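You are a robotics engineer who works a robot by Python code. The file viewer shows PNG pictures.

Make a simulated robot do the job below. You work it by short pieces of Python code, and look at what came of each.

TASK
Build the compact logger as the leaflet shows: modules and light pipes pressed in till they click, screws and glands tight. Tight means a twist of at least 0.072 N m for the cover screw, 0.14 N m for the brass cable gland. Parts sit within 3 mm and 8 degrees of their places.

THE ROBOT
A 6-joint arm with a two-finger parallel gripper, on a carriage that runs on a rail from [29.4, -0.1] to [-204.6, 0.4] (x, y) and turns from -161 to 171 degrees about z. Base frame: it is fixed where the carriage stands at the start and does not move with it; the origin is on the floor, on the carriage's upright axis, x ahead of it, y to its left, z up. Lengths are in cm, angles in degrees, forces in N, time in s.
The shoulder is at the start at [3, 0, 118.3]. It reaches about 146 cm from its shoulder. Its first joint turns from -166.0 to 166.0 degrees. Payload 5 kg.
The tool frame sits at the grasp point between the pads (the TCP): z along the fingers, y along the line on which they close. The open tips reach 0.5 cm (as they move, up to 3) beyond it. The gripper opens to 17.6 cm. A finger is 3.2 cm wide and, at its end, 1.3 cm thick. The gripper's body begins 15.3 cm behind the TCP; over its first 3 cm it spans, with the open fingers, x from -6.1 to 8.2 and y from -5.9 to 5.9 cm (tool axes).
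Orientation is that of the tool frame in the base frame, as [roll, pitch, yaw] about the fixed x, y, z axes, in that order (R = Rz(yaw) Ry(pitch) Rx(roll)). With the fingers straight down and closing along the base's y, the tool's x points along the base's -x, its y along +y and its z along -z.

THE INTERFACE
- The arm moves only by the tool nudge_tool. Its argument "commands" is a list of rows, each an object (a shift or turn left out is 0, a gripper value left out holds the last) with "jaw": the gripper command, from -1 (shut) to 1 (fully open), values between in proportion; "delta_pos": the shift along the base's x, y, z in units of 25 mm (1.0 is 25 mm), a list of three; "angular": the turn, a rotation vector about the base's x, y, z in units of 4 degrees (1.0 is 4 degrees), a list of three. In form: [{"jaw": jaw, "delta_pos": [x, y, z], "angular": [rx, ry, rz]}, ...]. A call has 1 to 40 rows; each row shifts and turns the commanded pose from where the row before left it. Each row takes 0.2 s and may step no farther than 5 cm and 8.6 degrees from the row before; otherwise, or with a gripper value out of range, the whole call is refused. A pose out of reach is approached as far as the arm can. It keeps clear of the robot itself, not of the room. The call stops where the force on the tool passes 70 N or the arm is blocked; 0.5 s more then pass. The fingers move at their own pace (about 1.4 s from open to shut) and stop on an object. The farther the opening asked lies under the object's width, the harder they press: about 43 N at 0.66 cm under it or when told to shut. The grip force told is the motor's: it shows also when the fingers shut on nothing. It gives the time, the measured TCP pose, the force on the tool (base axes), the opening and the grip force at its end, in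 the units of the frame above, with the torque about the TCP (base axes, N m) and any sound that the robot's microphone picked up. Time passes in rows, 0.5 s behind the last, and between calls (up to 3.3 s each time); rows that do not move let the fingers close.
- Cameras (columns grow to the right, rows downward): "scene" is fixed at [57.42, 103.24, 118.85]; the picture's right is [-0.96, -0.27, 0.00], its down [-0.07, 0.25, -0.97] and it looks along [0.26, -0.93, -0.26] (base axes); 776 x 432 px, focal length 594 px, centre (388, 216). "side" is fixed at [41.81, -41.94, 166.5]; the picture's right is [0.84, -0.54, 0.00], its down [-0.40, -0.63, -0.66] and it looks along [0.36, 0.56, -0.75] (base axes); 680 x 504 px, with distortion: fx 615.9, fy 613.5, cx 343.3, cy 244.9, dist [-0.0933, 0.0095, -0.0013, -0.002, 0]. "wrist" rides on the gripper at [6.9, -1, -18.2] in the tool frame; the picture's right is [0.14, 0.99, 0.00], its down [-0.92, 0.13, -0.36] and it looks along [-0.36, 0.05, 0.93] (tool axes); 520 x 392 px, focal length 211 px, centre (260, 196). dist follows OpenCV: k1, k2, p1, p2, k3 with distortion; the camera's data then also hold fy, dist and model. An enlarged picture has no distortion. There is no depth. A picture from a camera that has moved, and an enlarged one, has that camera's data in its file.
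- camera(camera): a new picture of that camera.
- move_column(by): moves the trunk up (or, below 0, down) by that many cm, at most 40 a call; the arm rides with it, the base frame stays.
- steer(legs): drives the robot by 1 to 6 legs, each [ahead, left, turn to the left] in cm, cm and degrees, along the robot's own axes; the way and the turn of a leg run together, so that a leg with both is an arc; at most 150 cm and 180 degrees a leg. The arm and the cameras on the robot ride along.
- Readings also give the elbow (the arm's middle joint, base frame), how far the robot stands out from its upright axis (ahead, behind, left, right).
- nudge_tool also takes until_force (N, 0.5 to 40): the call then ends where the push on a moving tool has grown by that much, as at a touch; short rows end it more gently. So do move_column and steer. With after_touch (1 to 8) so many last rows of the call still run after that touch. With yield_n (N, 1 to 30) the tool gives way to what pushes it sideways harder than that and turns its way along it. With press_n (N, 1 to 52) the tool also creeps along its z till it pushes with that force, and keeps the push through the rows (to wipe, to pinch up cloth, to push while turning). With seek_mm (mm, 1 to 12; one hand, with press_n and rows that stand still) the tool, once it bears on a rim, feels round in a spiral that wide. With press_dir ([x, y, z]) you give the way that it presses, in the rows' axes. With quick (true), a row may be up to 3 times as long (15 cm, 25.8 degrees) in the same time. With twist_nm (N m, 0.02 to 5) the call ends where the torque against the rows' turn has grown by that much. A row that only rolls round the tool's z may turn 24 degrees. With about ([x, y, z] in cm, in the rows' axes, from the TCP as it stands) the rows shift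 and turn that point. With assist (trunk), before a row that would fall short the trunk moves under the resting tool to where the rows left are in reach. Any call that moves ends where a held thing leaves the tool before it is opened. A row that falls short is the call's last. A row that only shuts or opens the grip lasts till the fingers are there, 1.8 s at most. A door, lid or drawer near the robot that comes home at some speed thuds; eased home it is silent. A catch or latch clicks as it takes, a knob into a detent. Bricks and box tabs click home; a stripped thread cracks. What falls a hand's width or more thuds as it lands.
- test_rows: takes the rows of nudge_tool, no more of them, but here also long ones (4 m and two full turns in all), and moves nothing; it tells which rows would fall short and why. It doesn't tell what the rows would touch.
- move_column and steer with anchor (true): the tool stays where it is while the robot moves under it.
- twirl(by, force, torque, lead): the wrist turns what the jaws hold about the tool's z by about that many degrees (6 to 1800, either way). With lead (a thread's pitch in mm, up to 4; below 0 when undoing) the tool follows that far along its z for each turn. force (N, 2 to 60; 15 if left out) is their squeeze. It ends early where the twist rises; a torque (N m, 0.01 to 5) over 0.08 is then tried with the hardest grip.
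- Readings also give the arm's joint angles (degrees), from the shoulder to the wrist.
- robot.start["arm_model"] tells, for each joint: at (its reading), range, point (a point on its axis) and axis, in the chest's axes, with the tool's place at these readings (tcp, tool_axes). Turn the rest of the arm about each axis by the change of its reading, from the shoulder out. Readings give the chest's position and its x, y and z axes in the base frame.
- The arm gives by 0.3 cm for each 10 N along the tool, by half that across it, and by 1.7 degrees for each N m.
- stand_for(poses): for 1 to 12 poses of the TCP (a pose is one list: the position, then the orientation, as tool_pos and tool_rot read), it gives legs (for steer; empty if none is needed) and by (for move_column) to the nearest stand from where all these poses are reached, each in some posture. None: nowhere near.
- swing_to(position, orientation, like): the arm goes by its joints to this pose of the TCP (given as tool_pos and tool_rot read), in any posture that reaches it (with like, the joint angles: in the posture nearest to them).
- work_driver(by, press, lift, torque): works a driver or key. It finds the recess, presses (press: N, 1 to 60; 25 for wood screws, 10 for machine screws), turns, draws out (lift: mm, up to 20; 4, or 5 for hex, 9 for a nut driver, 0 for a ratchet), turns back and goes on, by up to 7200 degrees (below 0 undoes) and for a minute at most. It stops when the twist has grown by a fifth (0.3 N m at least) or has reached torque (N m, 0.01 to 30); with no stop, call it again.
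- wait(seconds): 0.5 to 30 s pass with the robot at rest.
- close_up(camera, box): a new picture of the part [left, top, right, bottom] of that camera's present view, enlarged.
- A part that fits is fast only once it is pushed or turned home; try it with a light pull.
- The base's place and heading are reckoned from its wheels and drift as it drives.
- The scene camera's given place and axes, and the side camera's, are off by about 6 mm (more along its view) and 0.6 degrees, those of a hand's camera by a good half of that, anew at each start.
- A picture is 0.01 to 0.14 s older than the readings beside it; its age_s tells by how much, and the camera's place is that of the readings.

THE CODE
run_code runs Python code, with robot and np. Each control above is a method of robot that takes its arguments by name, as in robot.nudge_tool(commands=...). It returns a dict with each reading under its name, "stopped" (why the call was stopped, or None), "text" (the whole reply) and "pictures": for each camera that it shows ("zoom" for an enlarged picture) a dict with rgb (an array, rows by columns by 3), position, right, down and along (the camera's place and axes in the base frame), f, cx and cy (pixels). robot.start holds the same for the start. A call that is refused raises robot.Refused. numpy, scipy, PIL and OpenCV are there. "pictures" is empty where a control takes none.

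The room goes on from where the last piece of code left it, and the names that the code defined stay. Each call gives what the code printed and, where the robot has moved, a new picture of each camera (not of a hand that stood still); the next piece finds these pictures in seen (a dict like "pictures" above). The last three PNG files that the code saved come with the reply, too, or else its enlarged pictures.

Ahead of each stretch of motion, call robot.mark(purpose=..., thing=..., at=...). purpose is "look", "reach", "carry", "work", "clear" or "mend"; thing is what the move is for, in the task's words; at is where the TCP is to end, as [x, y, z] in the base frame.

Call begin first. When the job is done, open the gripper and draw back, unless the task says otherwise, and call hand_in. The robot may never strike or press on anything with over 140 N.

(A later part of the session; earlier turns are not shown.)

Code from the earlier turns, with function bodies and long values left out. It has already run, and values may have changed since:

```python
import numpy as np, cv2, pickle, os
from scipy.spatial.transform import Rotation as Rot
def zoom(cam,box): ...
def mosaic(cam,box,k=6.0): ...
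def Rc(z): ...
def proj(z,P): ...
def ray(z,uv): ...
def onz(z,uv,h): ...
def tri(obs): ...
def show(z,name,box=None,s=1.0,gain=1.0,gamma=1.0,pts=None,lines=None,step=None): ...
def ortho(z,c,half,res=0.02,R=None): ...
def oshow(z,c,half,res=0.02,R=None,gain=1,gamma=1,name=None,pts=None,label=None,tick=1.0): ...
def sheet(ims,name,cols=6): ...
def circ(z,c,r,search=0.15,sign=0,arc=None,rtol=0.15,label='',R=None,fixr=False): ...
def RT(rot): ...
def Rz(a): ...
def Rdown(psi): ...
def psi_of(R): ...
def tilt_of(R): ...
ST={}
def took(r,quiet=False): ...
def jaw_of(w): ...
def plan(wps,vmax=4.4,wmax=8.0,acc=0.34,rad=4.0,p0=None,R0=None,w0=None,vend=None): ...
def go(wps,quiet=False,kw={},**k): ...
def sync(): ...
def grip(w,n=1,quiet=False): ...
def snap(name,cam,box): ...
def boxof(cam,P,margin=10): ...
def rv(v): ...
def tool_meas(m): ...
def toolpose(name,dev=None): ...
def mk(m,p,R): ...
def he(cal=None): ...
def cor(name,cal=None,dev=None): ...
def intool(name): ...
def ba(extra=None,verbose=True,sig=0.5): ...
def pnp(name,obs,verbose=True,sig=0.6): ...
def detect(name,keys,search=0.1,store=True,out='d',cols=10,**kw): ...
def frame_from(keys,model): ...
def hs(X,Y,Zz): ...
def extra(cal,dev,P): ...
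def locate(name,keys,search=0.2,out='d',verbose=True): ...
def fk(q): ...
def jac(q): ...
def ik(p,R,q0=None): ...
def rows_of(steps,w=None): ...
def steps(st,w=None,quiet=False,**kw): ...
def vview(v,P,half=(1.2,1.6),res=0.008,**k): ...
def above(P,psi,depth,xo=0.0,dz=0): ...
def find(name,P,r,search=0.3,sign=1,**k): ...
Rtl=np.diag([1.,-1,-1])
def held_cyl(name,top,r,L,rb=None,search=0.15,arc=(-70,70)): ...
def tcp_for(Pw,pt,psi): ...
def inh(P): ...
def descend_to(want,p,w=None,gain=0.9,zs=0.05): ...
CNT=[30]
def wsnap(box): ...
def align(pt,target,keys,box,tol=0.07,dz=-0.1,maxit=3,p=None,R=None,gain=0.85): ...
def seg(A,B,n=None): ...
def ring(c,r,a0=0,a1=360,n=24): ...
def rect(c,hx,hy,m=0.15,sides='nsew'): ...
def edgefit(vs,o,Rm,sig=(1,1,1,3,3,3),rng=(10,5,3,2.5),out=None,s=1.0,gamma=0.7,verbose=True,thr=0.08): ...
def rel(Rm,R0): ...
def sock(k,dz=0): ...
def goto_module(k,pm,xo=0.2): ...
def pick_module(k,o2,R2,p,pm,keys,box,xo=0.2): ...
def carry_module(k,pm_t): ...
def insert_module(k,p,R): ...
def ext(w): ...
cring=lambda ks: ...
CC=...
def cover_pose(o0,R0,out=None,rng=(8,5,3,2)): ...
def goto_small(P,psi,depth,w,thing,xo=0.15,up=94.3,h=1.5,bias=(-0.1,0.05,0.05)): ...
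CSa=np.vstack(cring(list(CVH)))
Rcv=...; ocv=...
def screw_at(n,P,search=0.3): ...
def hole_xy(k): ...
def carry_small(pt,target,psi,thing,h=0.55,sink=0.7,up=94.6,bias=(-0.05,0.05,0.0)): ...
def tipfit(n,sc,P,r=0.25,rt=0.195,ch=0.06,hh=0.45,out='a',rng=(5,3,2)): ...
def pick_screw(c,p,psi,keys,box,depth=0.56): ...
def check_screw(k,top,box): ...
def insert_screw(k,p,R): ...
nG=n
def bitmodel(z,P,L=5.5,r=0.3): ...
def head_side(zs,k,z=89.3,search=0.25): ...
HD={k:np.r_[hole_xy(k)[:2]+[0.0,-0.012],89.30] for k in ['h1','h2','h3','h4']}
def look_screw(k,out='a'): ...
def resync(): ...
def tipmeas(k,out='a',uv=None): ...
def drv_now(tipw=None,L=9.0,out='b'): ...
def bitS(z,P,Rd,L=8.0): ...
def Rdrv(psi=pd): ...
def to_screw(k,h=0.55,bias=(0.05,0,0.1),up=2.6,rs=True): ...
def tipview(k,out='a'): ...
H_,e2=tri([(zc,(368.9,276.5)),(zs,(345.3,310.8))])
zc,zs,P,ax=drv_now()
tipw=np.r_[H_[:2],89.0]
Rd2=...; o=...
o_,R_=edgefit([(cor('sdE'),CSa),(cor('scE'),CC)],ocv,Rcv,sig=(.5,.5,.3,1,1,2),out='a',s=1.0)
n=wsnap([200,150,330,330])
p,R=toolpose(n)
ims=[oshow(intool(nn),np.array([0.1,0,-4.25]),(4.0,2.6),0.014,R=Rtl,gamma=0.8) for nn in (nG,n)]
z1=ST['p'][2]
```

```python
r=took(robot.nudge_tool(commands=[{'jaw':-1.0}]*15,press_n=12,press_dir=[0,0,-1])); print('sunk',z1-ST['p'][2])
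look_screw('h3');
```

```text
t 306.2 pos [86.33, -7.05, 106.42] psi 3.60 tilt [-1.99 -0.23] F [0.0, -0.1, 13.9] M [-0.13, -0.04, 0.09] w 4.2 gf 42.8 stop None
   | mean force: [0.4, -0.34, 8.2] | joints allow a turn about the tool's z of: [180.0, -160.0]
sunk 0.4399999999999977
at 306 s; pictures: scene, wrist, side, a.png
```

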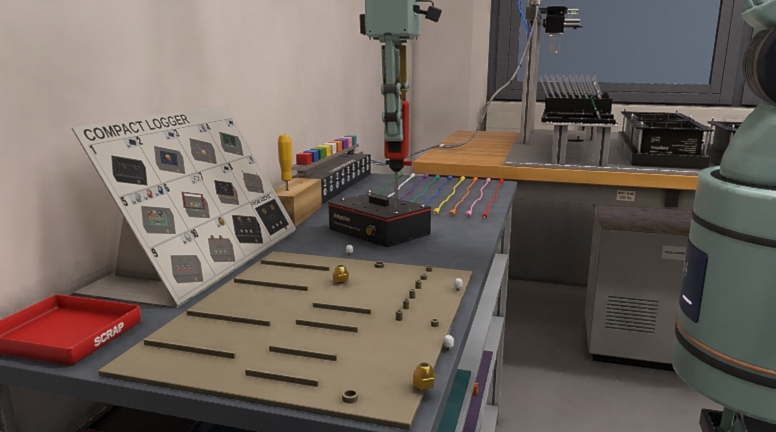

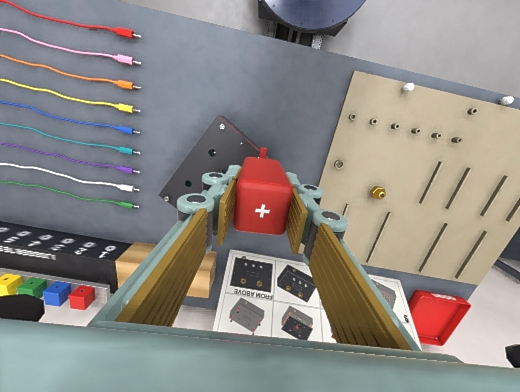

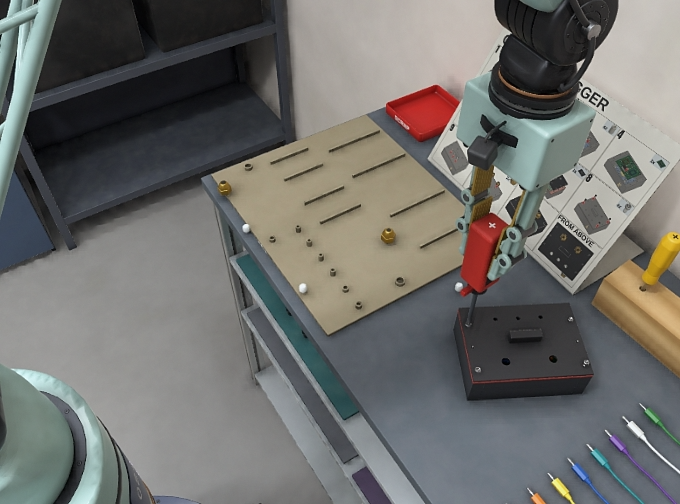

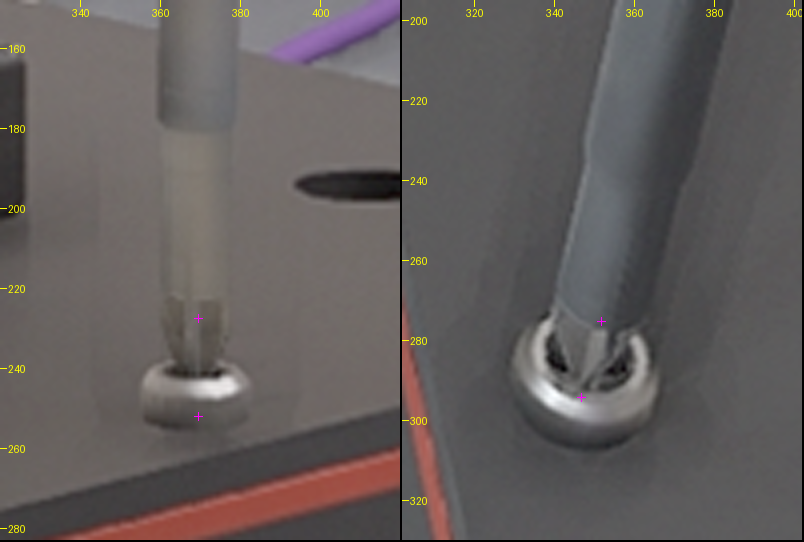

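```python
r=took(robot.nudge_tool(commands=[{'jaw':-1.0}]*8,press_n=13,press_dir=[0,0,-1])); print('sunk',z1-ST['p'][2])
look_screw('h3');
```

```text
t 310.2 pos [86.32, -7.1, 106.01] psi 3.70 tilt [-1.9  -0.02] F [0.6, -1.1, 4.5] M [-0.6, 0.46, 0.04] w 4.2 gf 42.6 stop None
   | mean force: [0.49, -1.04, 9.05] | joints allow a turn about the tool's z of: [180.0, -160.0]
sunk 0.8499999999999943
at 311 s; pictures: scene, wrist, side, a.png
```

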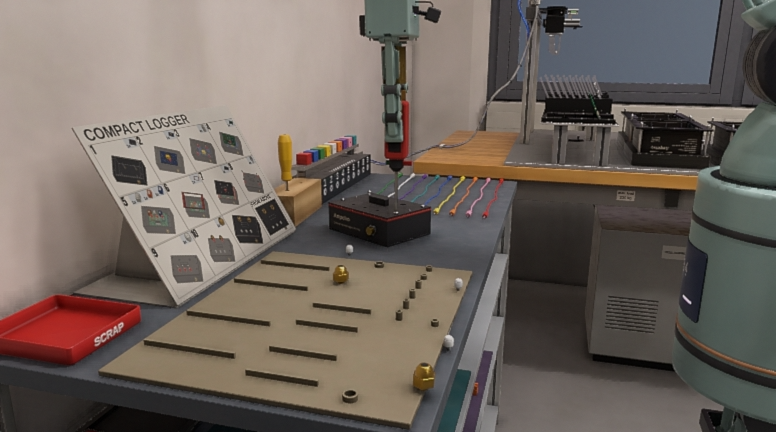

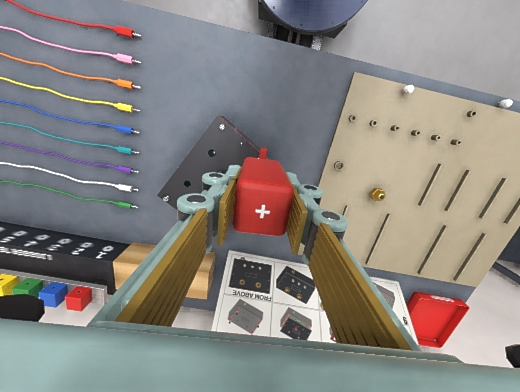

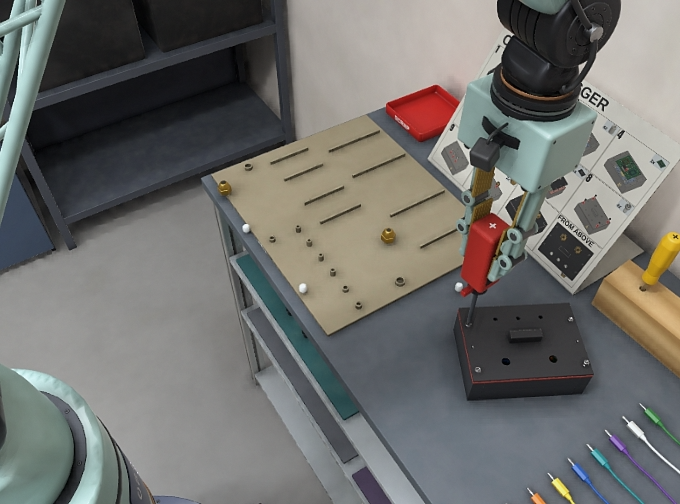

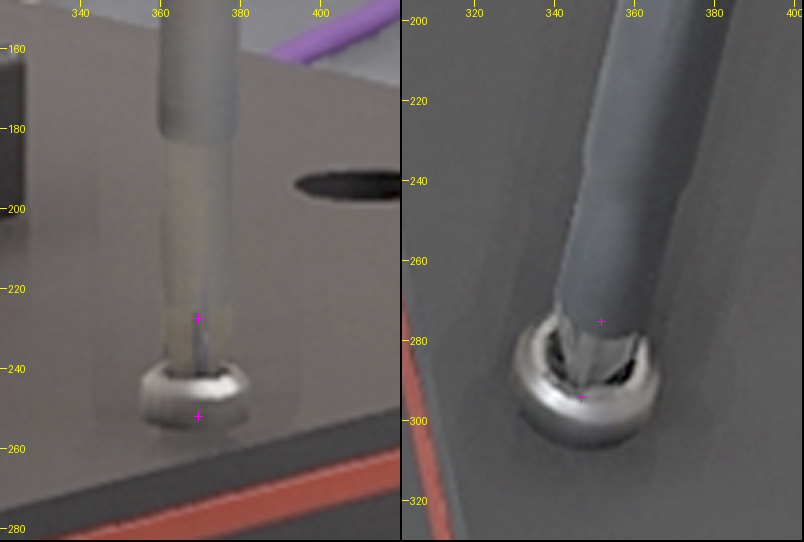

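```python
snap('sdE','side',[445,280,610,400]); snap('scE','scene',[320,175,440,246])
o_,R_=edgefit([(cor('sdE'),CSa),(cor('scE'),CC)],ocv,Rcv,sig=(.5,.5,.3,1,1,2),out=None,s=1.0)
print((o_-ocv).round(3),rel(R_,Rcv).round(2))
ims=[vview('scE',np.r_[HD[k][:2],88.46],half=(0.8,0.9),res=0.005,label=k) for k in ['h1','h4','h3','h2']]
ims+=[oshow(cor('sdE'),np.r_[HD[k][:2],88.85],(0.8,0.9),0.005,gamma=0.8,label=k) for k in ['h1','h4','h3','h2']]
sheet(ims,'a',4)
n=wsnap([200,150,330,330]); p,R=toolpose(n); print(p,tilt_of(R))
ims=[oshow(intool(nn),np.array([0.1,0,-4.25]),(4.0,2.6),0.014,R=Rtl,gamma=0.8) for nn in (nG,n)]
sheet(ims,'b',2)
```

```text
edgefit dx [-0.024 -0.011 -0.011 -0.022  0.028 -0.209] [(249, 0.26), (310, 0.01)]
[ 0.002  0.027 -0.011] [-0.02  0.03 -0.21]
[ 86.31842993  -7.03046647 106.01061929] [-1.96429357 -0.16300611]
at 312 s; pictures: a.png, b.png
```

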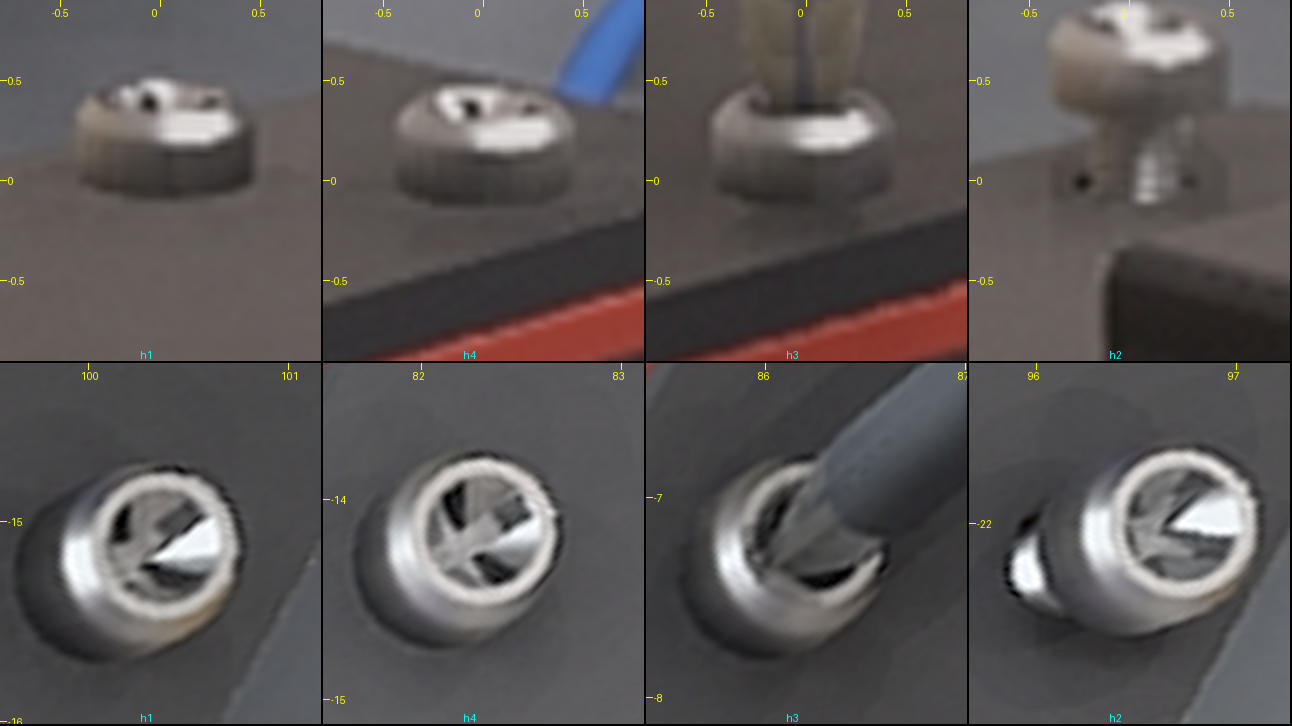

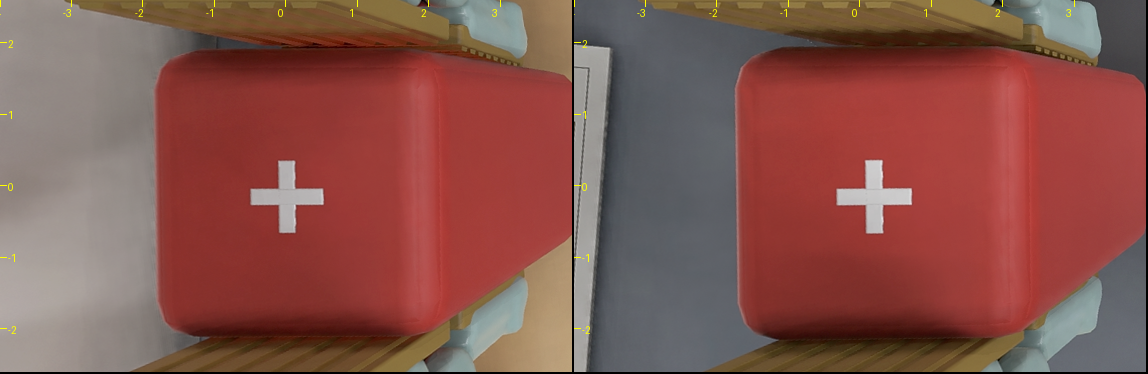

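```python
resync(); 
robot.mark(purpose='work',thing='cover screw',at=ST['p'].round(1).tolist())
steps([[0,0,0.25],[0,0,0.2]])
z2=ST['p'][2]
r=took(robot.nudge_tool(commands=[{'jaw':-1.0}]*12,press_n=15,press_dir=[0,0,-1])); print('sunk',z2-ST['p'][2])
look_screw('h3');
```

```text
t 312.3 pos [86.29, -7.09, 105.96] psi 3.90 tilt [-2.   -0.04] F [0.6, -1.7, -8.0] M [-0.2, -0.16, 0.0] w 4.2 gf 42.0 stop None
   | joints allow a turn about the tool's z of: [180.0, -160.0]
   meas-cmd [-0.03  0.01 -0.5 ]
t 315.0 pos [86.42, -6.97, 105.93] psi 3.90 tilt [-2.11  0.06] F [-1.7, 0.3, 15.9] M [0.16, 0.38, 0.05] w 4.2 gf 42.3 stop None
   | mean force: [-0.05, -0.63, 11.43] | joints allow a turn about the tool's z of: [180.0, -160.0]
sunk 0.029999999999986926
at 315 s; pictures: scene, wrist, side, a.png
```

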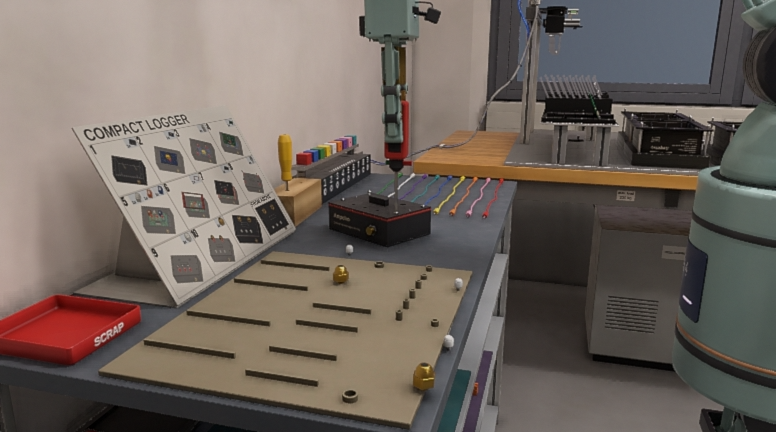

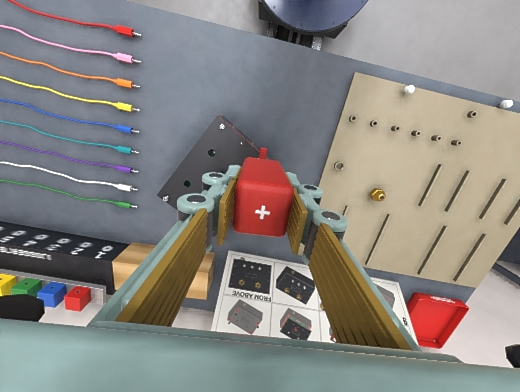

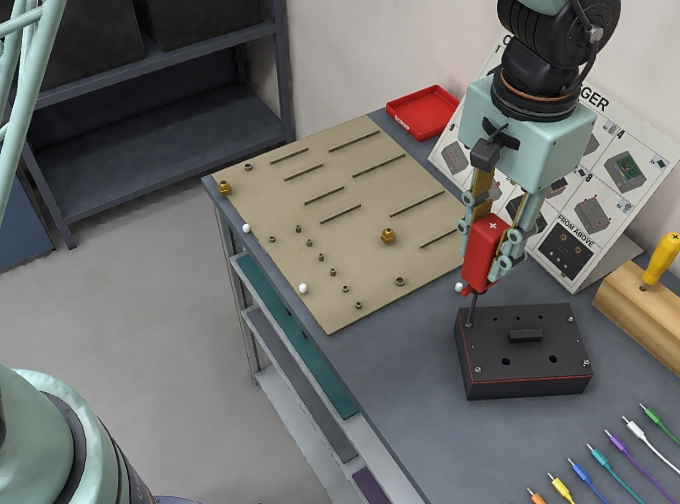

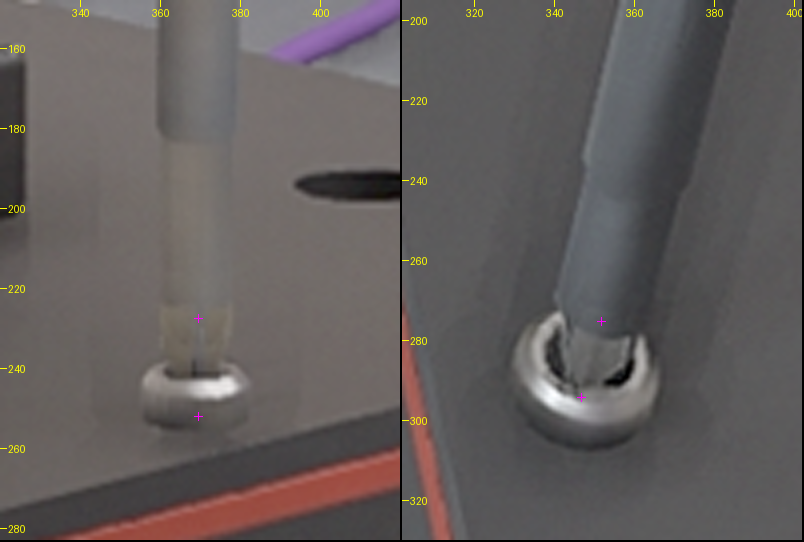

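```python
resync()
robot.mark(purpose='work',thing='cover screw',at=(ST['p']+[0,0,1.0]).round(1).tolist())
z2=ST['p'][2]
steps([[0,0,0.25]]*6,until_force=32); print('rose',ST['p'][2]-z2)
HDS={k:HD[k]-[0,0,0.45] for k in HD}
look_screw('h3');
```

```text
t 317.0 pos [86.31, -6.96, 106.92] psi 3.69 tilt [-2.21  0.16] F [-0.3, -0.7, -2.8] M [0.02, -0.01, -0.02] w 4.2 gf 42.2 stop None
   | joints allow a turn about the tool's z of: [180.0, -160.0]
   meas-cmd [-0.11  0.01 -0.51]
rose 0.9899999999999949
at 317 s; pictures: scene, wrist, side, a.png
```

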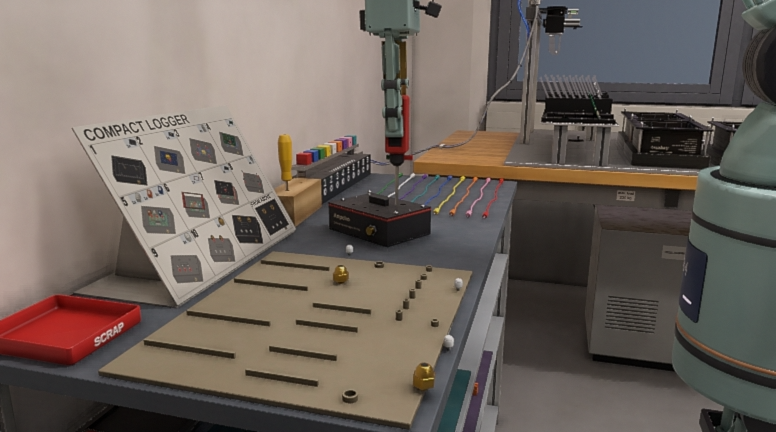

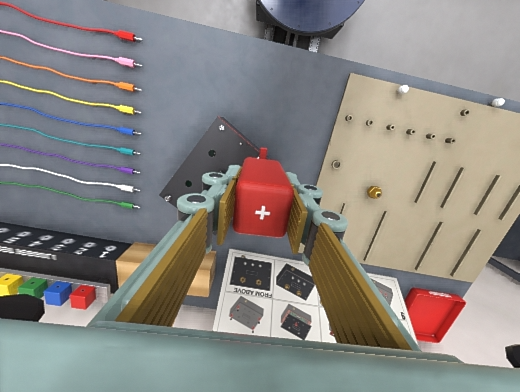

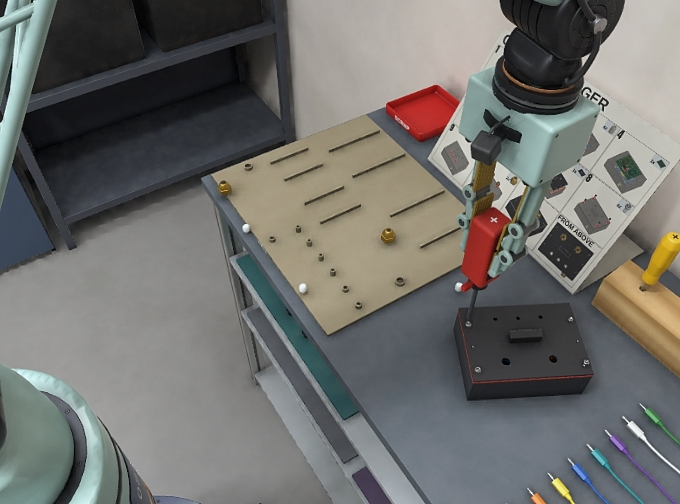

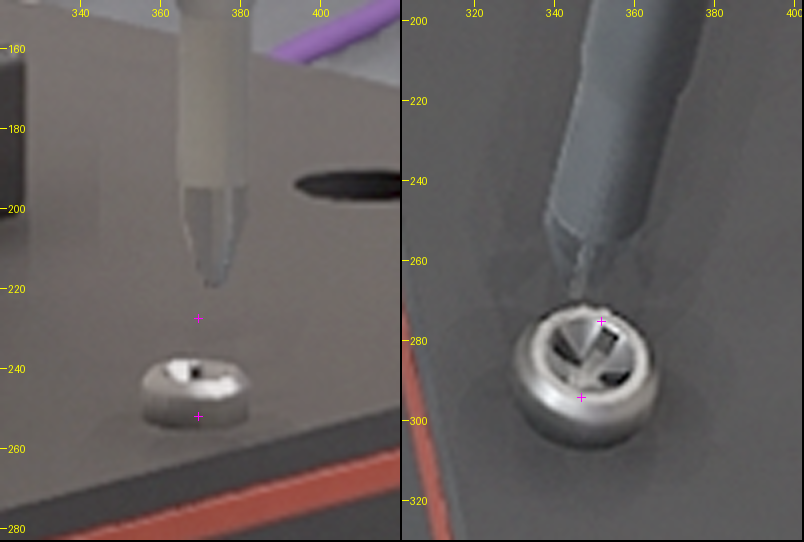

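```python
a,b='sc%d'%CNT[0],'sd%d'%CNT[0]; zc,zs=cor(a),cor(b)
T2,e=tri([(zc,(373.5,219.5)),(zs,(345.3,269))]); H_,e2=tri([(zc,(369,240.5)),(zs,(349.3,283))]); d=H_-T2; print(T2,H_,d,e,e2,(T2-ST['p'])@ST['R'])
```

```text
[86.02956688 -7.12056348 89.60698263] [86.22262245 -7.18499128 88.87595671] [ 0.19305557 -0.0644278  -0.73102591] [0.018915114205860065, 0.018915114205849706] [0.012727116094080913, 0.012727116094086296] [-0.37461259 -0.23277171 17.31041527]
at 317 s; pictures: none, as the robot has not moved
```

```python
resync()
robot.mark(purpose='work',thing='cover screw',at=(ST['p']-[0,0,1.0]).round(1).tolist())
steps([[d[0]*0.45,d[1]*0.45,-0.3],[d[0]*0.3,d[1]*0.3,-0.25]])
z2=ST['p'][2]
r=took(robot.nudge_tool(commands=[{'jaw':-1.0}]*16,press_n=14,press_dir=[0,0,-1])); print('sunk',z2-ST['p'][2])
look_screw('h3');
```

```text
t 317.7 pos [86.38, -7.12, 106.43] psi 3.59 tilt [-2.21  0.16] F [-0.3, 0.0, -4.0] M [0.04, 0.01, 0.02] w 4.2 gf 42.1 stop None
   | joints allow a turn about the tool's z of: [180.0, -160.0]
   meas-cmd [-0.07 -0.11  0.06]
t 321.4 pos [86.42, -7.27, 105.92] psi 3.90 tilt [-1.91  0.07] F [0.7, -0.6, 8.3] M [-0.35, -0.26, 0.13] w 4.2 gf 42.4 stop None
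   | mean force: [0.09, 0.0, 9.17] | joints allow a turn about the tool's z of: [180.0, -160.0]
sunk 0.5100000000000051
at 322 s; pictures: scene, wrist, side, a.png
```

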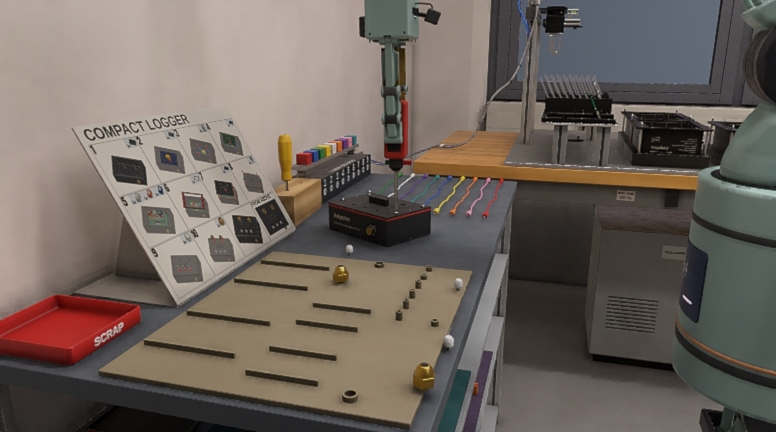

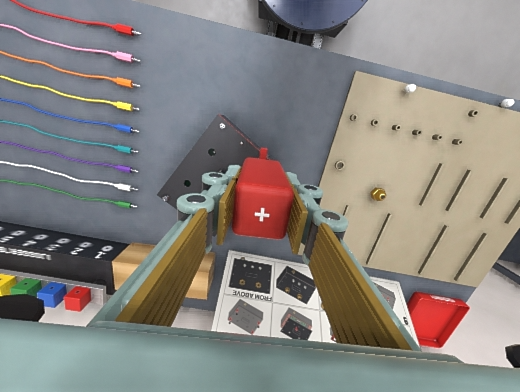

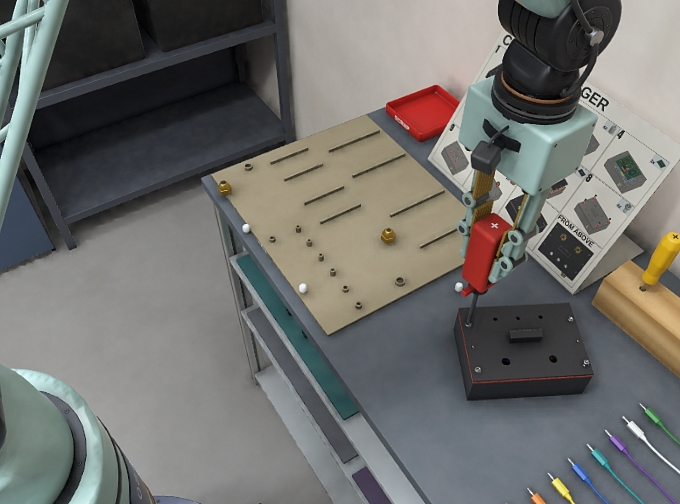

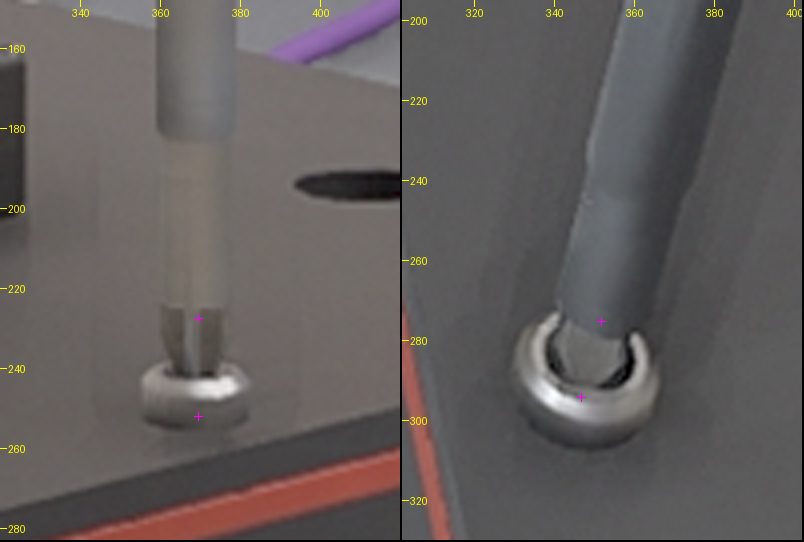

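```python
resync()
robot.mark(purpose='mend',thing='cover screw',at=(ST['p']+[0,0,0.9]).round(1).tolist())
z2=ST['p'][2]
steps([[0,0,0.3]]*4,until_force=32); print('rose',ST['p'][2]-z2)
HD['h3']=HD['h3']-[0,0,0.43]; TT=np.array([-0.2,-0.2,17.25])
zc,zs=tipview('h3')
n=wsnap([200,150,330,330]); p,R=toolpose(n); print(p,tilt_of(R))
ims=[oshow(intool(nn),np.array([0.1,0,-4.25]),(4.0,2.6),0.014,R=Rtl,gamma=0.8) for nn in (nG,n)]
sheet(ims,'b',2)
```

```text
t 323.0 pos [86.45, -7.08, 106.5] psi 3.69 tilt [-2.21  0.16] F [0.1, -0.4, -3.1] M [0.0, 0.05, -0.01] w 4.2 gf 42.4 stop None
   | joints allow a turn about the tool's z of: [180.0, -160.0]
   meas-cmd [ 0.03  0.19 -0.62]
rose 0.5799999999999983
[[375.7, 259.5], [369.6, 270.2]]
[[339.1, 298.2], [343.3, 303.5]]
kin tip-head [-0.205  0.009  0.384]
[ 86.37822951  -7.03685235 106.51087491] [-2.14080475  0.14766811]
at 323 s; pictures: scene, wrist, side, a.png, b.png
```

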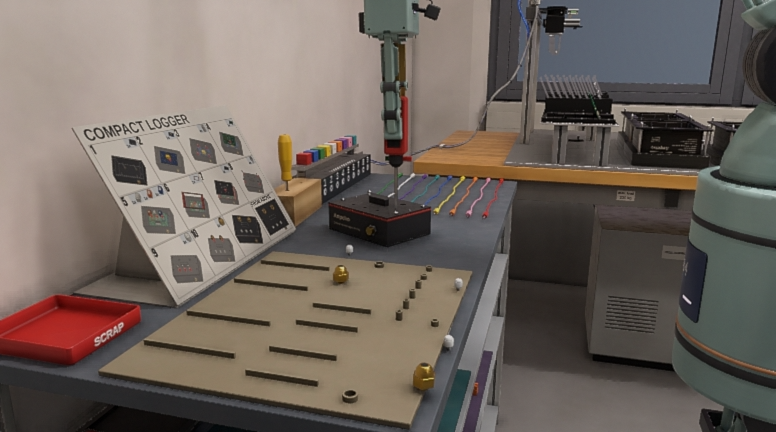

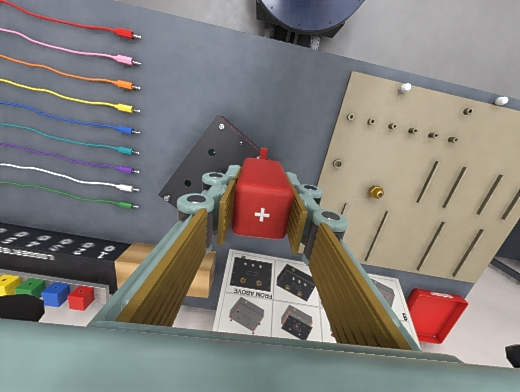

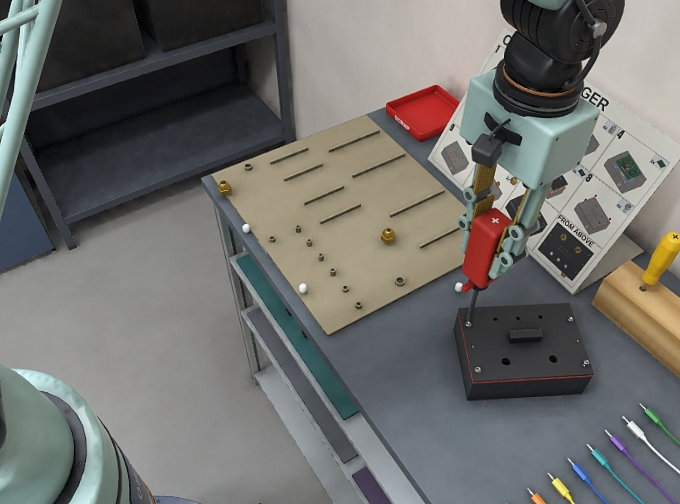

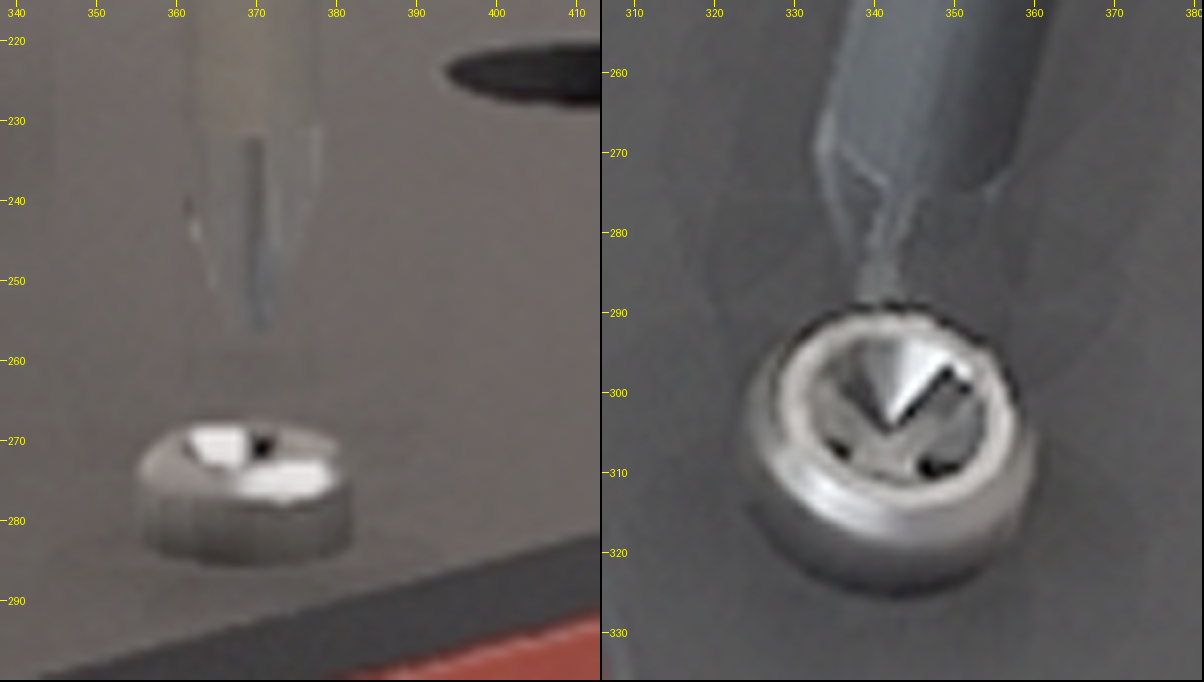

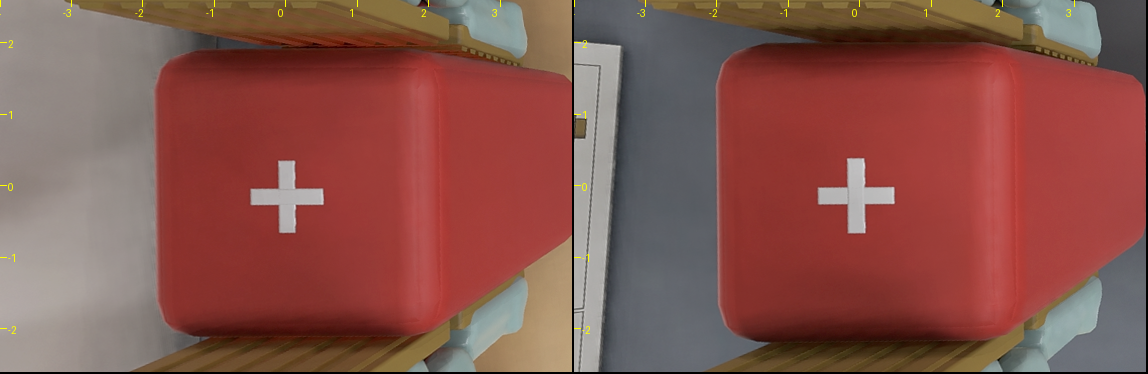

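```python
T2,e=tri([(zc,(370.2,257)),(zs,(340.5,289))]); H_,e2=tri([(zc,(368.7,271)),(zs,(342.7,301.5))]); d=H_-T2; print(T2,H_,d,e,e2,(T2-ST['p'])@ST['R'])
assert np.linalg.norm(d[:2])<0.18
robot.mark(purpose='work',thing='cover screw',at=(ST['p']-[0,0,0.7]).round(1).tolist())
r=robot.work_driver(by=1080,press=12,lift=4,torque=0.12); took(r)
look_screw('h3');
```

```text
[86.14341728 -7.0714794  89.36548714] [86.22476557 -7.17087318 88.85991882] [ 0.0813483  -0.09939378 -0.50556832] [0.0005426083944082629, 0.0005426083943843293] [0.00782185493386872, 0.007821854933845284] [-0.35258767 -0.061424   17.13351994]
t 358.5 pos [86.25, -8.51, 105.14] psi 4.88 tilt [-0.79  4.54] F [-0.2, -0.1, -5.6] M [0.01, -0.04, 0.06] w 4.2 gf 41.8 stop the bit climbs out: the screw is home, or wants a harder push
   | turned: 0.0 | stopped: the bit climbs out: the screw is home, or wants a harder push
at 359 s; pictures: scene, wrist, side, a.png
```

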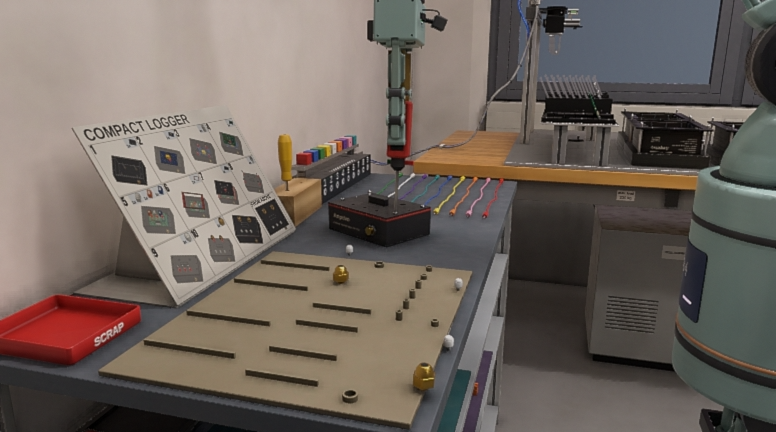

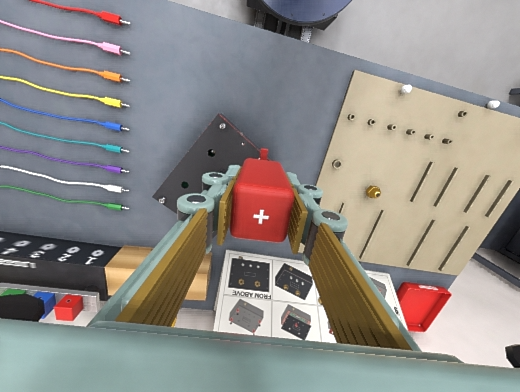

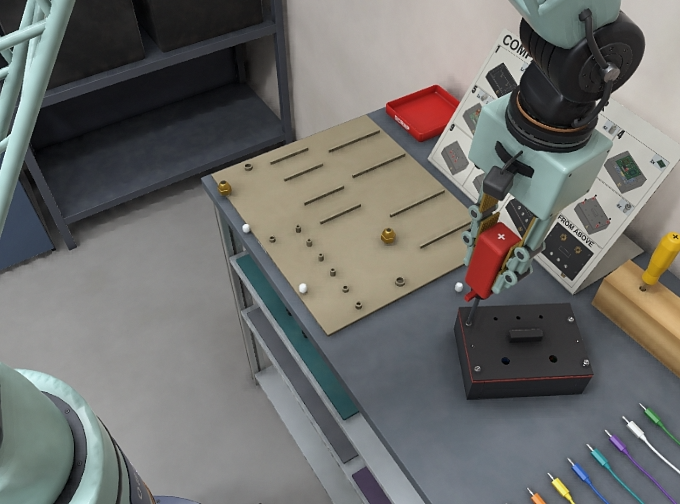

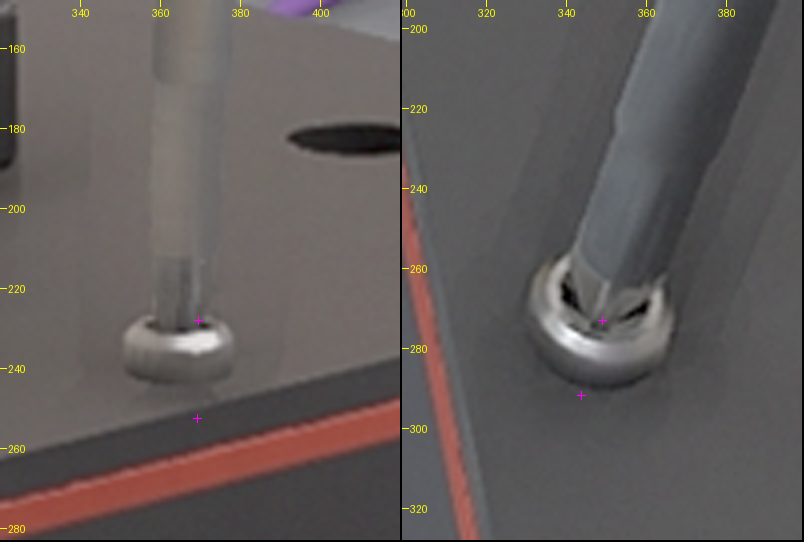

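```python
snap('sdE','side',[445,280,610,400]); snap('scE','scene',[320,175,440,246])
o_,R_=edgefit([(cor('sdE'),CSa),(cor('scE'),CC)],ocv,Rcv,sig=(.5,.5,.3,1,1,2),out='a',s=1.0,rng=(14,8,5,3,2.5))
print((o_-ocv).round(3),rel(R_,Rcv).round(2))
H3=o_+R_@[-4,-8.1,0]; print(H3)
zc,zs,P,ax=drv_now(H3)
tipw=H3+[0,0,0.12]
Rd=Rot.align_vectors([-ST['R']@np.array([-0.015,-0.005,1])],[[0,0,1]])[0].as_matrix()
o,Rd2=edgefit([(zc,bitS(zc,tipw,Rd)),(zs,bitS(zs,tipw,Rd,5.0))],tipw,Rd,sig=(.2,.2,.001,2,2,0.001),rng=(5,4,3,2),out='b',s=2,thr=0.04)
n=wsnap([200,150,330,330]); p,R=toolpose(n)
print('tip',o,'axis world',np.degrees(Rd2[:,2]).round(2),'axis in tool',np.degrees(-Rd2[:,2]@R).round(2),'tip in tool',((o-p)@R).round(3))
ims=[oshow(intool(nn),np.array([0.1,0,-4.25]),(4.0,2.6),0.014,R=Rtl,gamma=0.8) for nn in (nG,n)]
sheet(ims,'c',2)
```

```text
edgefit dx [-0.09   0.003 -0.011 -0.015  0.026 -0.79 ] [(252, 0.25), (314, 0.05)]
[ 0.046  0.077 -0.011] [-0.02  0.03 -0.79]
[86.36197815 -7.04189717 88.44812517]
edgefit dx [-0.017 -0.029 -0.     0.407 -1.328 -0.   ] [(102, 0.49), (104, 0.46)]
tip [86.34455555 -7.07120631 88.56587483] axis world [-1.42 -4.74 57.08] axis in tool [-2.19  0.08 57.25] tip in tool [-0.408  0.109 16.575]
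at 359 s; pictures: a.png, b.png, c.png
```

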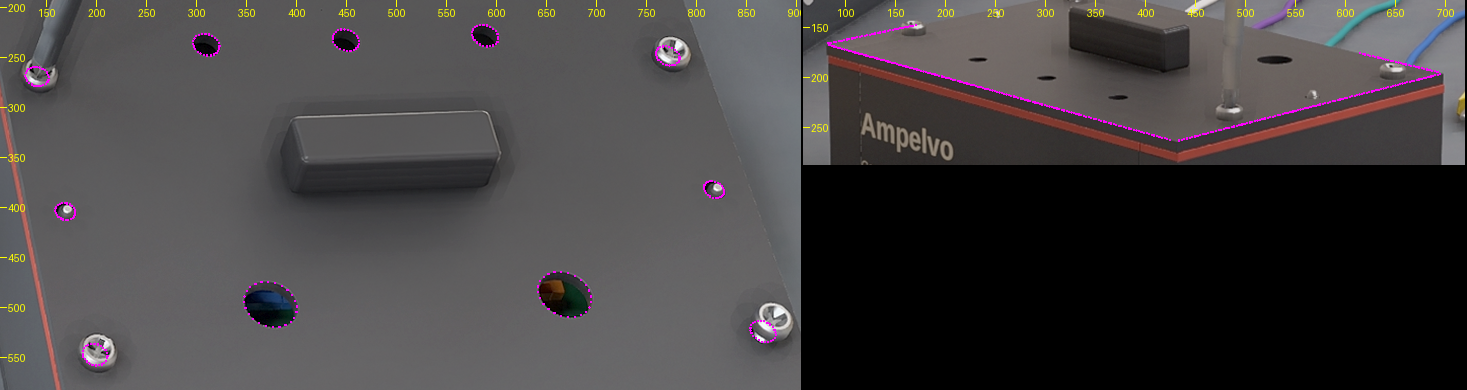

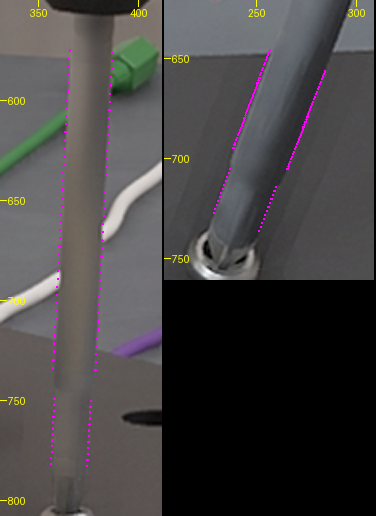

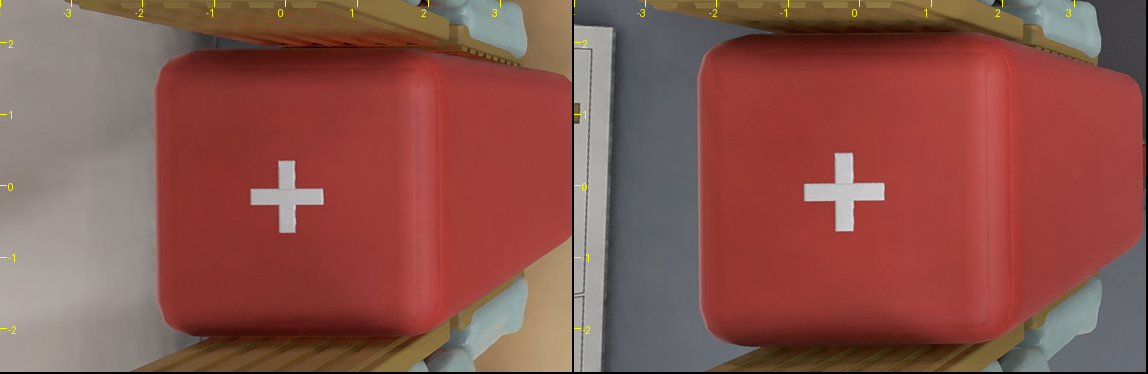

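```python
axW=Rd2[:,2].copy(); tipW=o.copy()
def twist_rows(n,deg,dz=0.0):
    return [{'jaw':-1.0,'delta_pos':(-axW*dz/n/2.5).tolist(),'angular':(-axW*deg/n/4).tolist()} for i in range(n)]
robot.mark(purpose='work',thing='cover screw',at=ST['p'].round(1).tolist())
psi0=psi_of(ST['R'])
r=took(robot.nudge_tool(commands=twist_rows(8,10,0.08),about=(tipW-ST['p']).tolist(),twist_nm=0.06))
print('turned',psi_of(ST['R'])-psi0)
Ms=[r['moment']]
for i in range(2):
    r=took(robot.wait(seconds=0.5)); Ms.append(r['moment'])
print('twist about bit',np.array(Ms)@axW)
look_screw('h3');
```

```text
t 359.6 pos [85.99, -8.52, 105.05] psi 2.50 tilt [-0.2   4.59] F [-0.8, -0.6, -4.2] M [0.0, -0.12, 0.07] w 4.2 gf 42.4 stop stopped in row 3: the torque grew by the amount asked; the commanded pose is now the measured one
   | joints allow a turn about the tool's z of: [190.0, -150.0] | stopped in row 3: the torque grew by the amount asked; the commanded pose is now the measured one
turned -2.3839342752663404
t 360.1 pos [86.03, -8.5, 105.07] psi 2.49 tilt [-0.4   4.48] F [-0.4, 0.4, -2.8] M [-0.03, -0.08, 0.26] w 4.2 gf 42.6 stop None
   | mean force: [-0.25, 0.29, -2.86]
t 360.6 pos [86.11, -8.54, 105.24] psi 2.29 tilt [-0.48  4.58] F [0.2, 1.5, -0.4] M [-1.19, 0.05, -0.02] w 4.2 gf 42.1 stop None
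   | mean force: [-0.29, 0.18, -0.25]
twist about bit [0.07965957 0.26638636 0.005394  ]
at 361 s; pictures: scene, wrist, side, a.png
```

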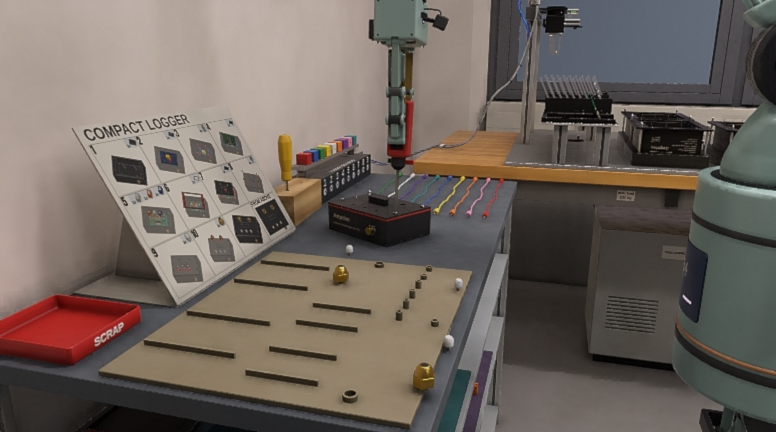

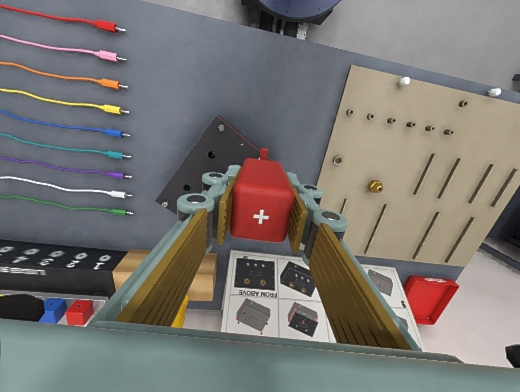

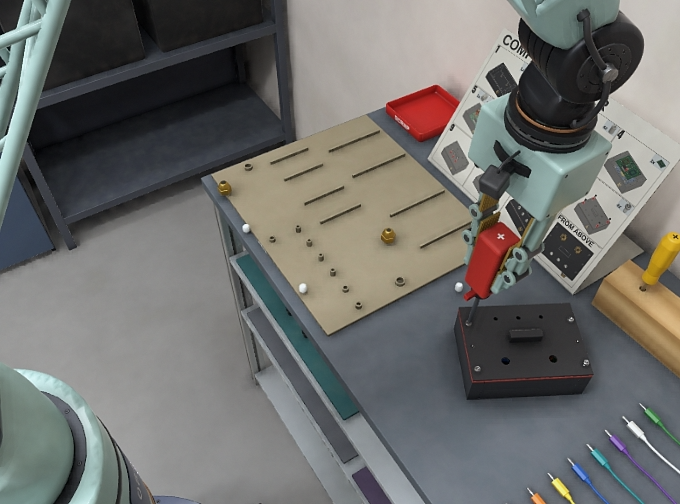

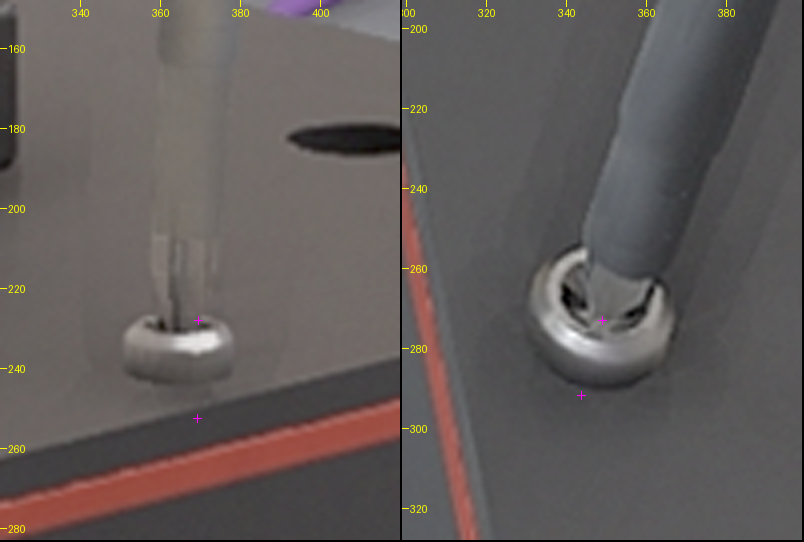

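```python
TT=np.array([-0.41,0.0,16.6]); axT=np.array([np.radians(-2.0),0.0,1.0]); axT/=np.linalg.norm(axT)
HD['h2']=np.r_[(o_+R_@[4,8.1,0])[:2],89.29]; print(HD['h2'],hole_xy('h2'))
to_screw('h2',h=0.7,up=2.8)
zc,zs=tipview('h2')
HD['h3']=np.r_[H3[:2],88.87]
look_screw('h3','b');
```

```text
[ 96.41211827 -22.05637879  89.29      ] [ 96.46354105 -22.08617668  88.46345034]
t 363.3 pos [96.39, -22.0, 106.62] psi 3.80 tilt [-2.   -0.13] F [0.2, 0.0, -2.4] M [0.0, -0.01, -0.02] w 4.2 gf 42.4 stop None
   | joints allow a turn about the tool's z of: [190.0, -150.0]
   rows 11 meas-cmd [-0.14  0.05  0.13]
[[376.0, 250.9], [371.6, 269.2]]
[[339.4, 304.3], [337.3, 317.8]]
kin tip-head [-0.191  0.045  0.726]
at 363 s; pictures: scene, wrist, side, a.png, b.png
```

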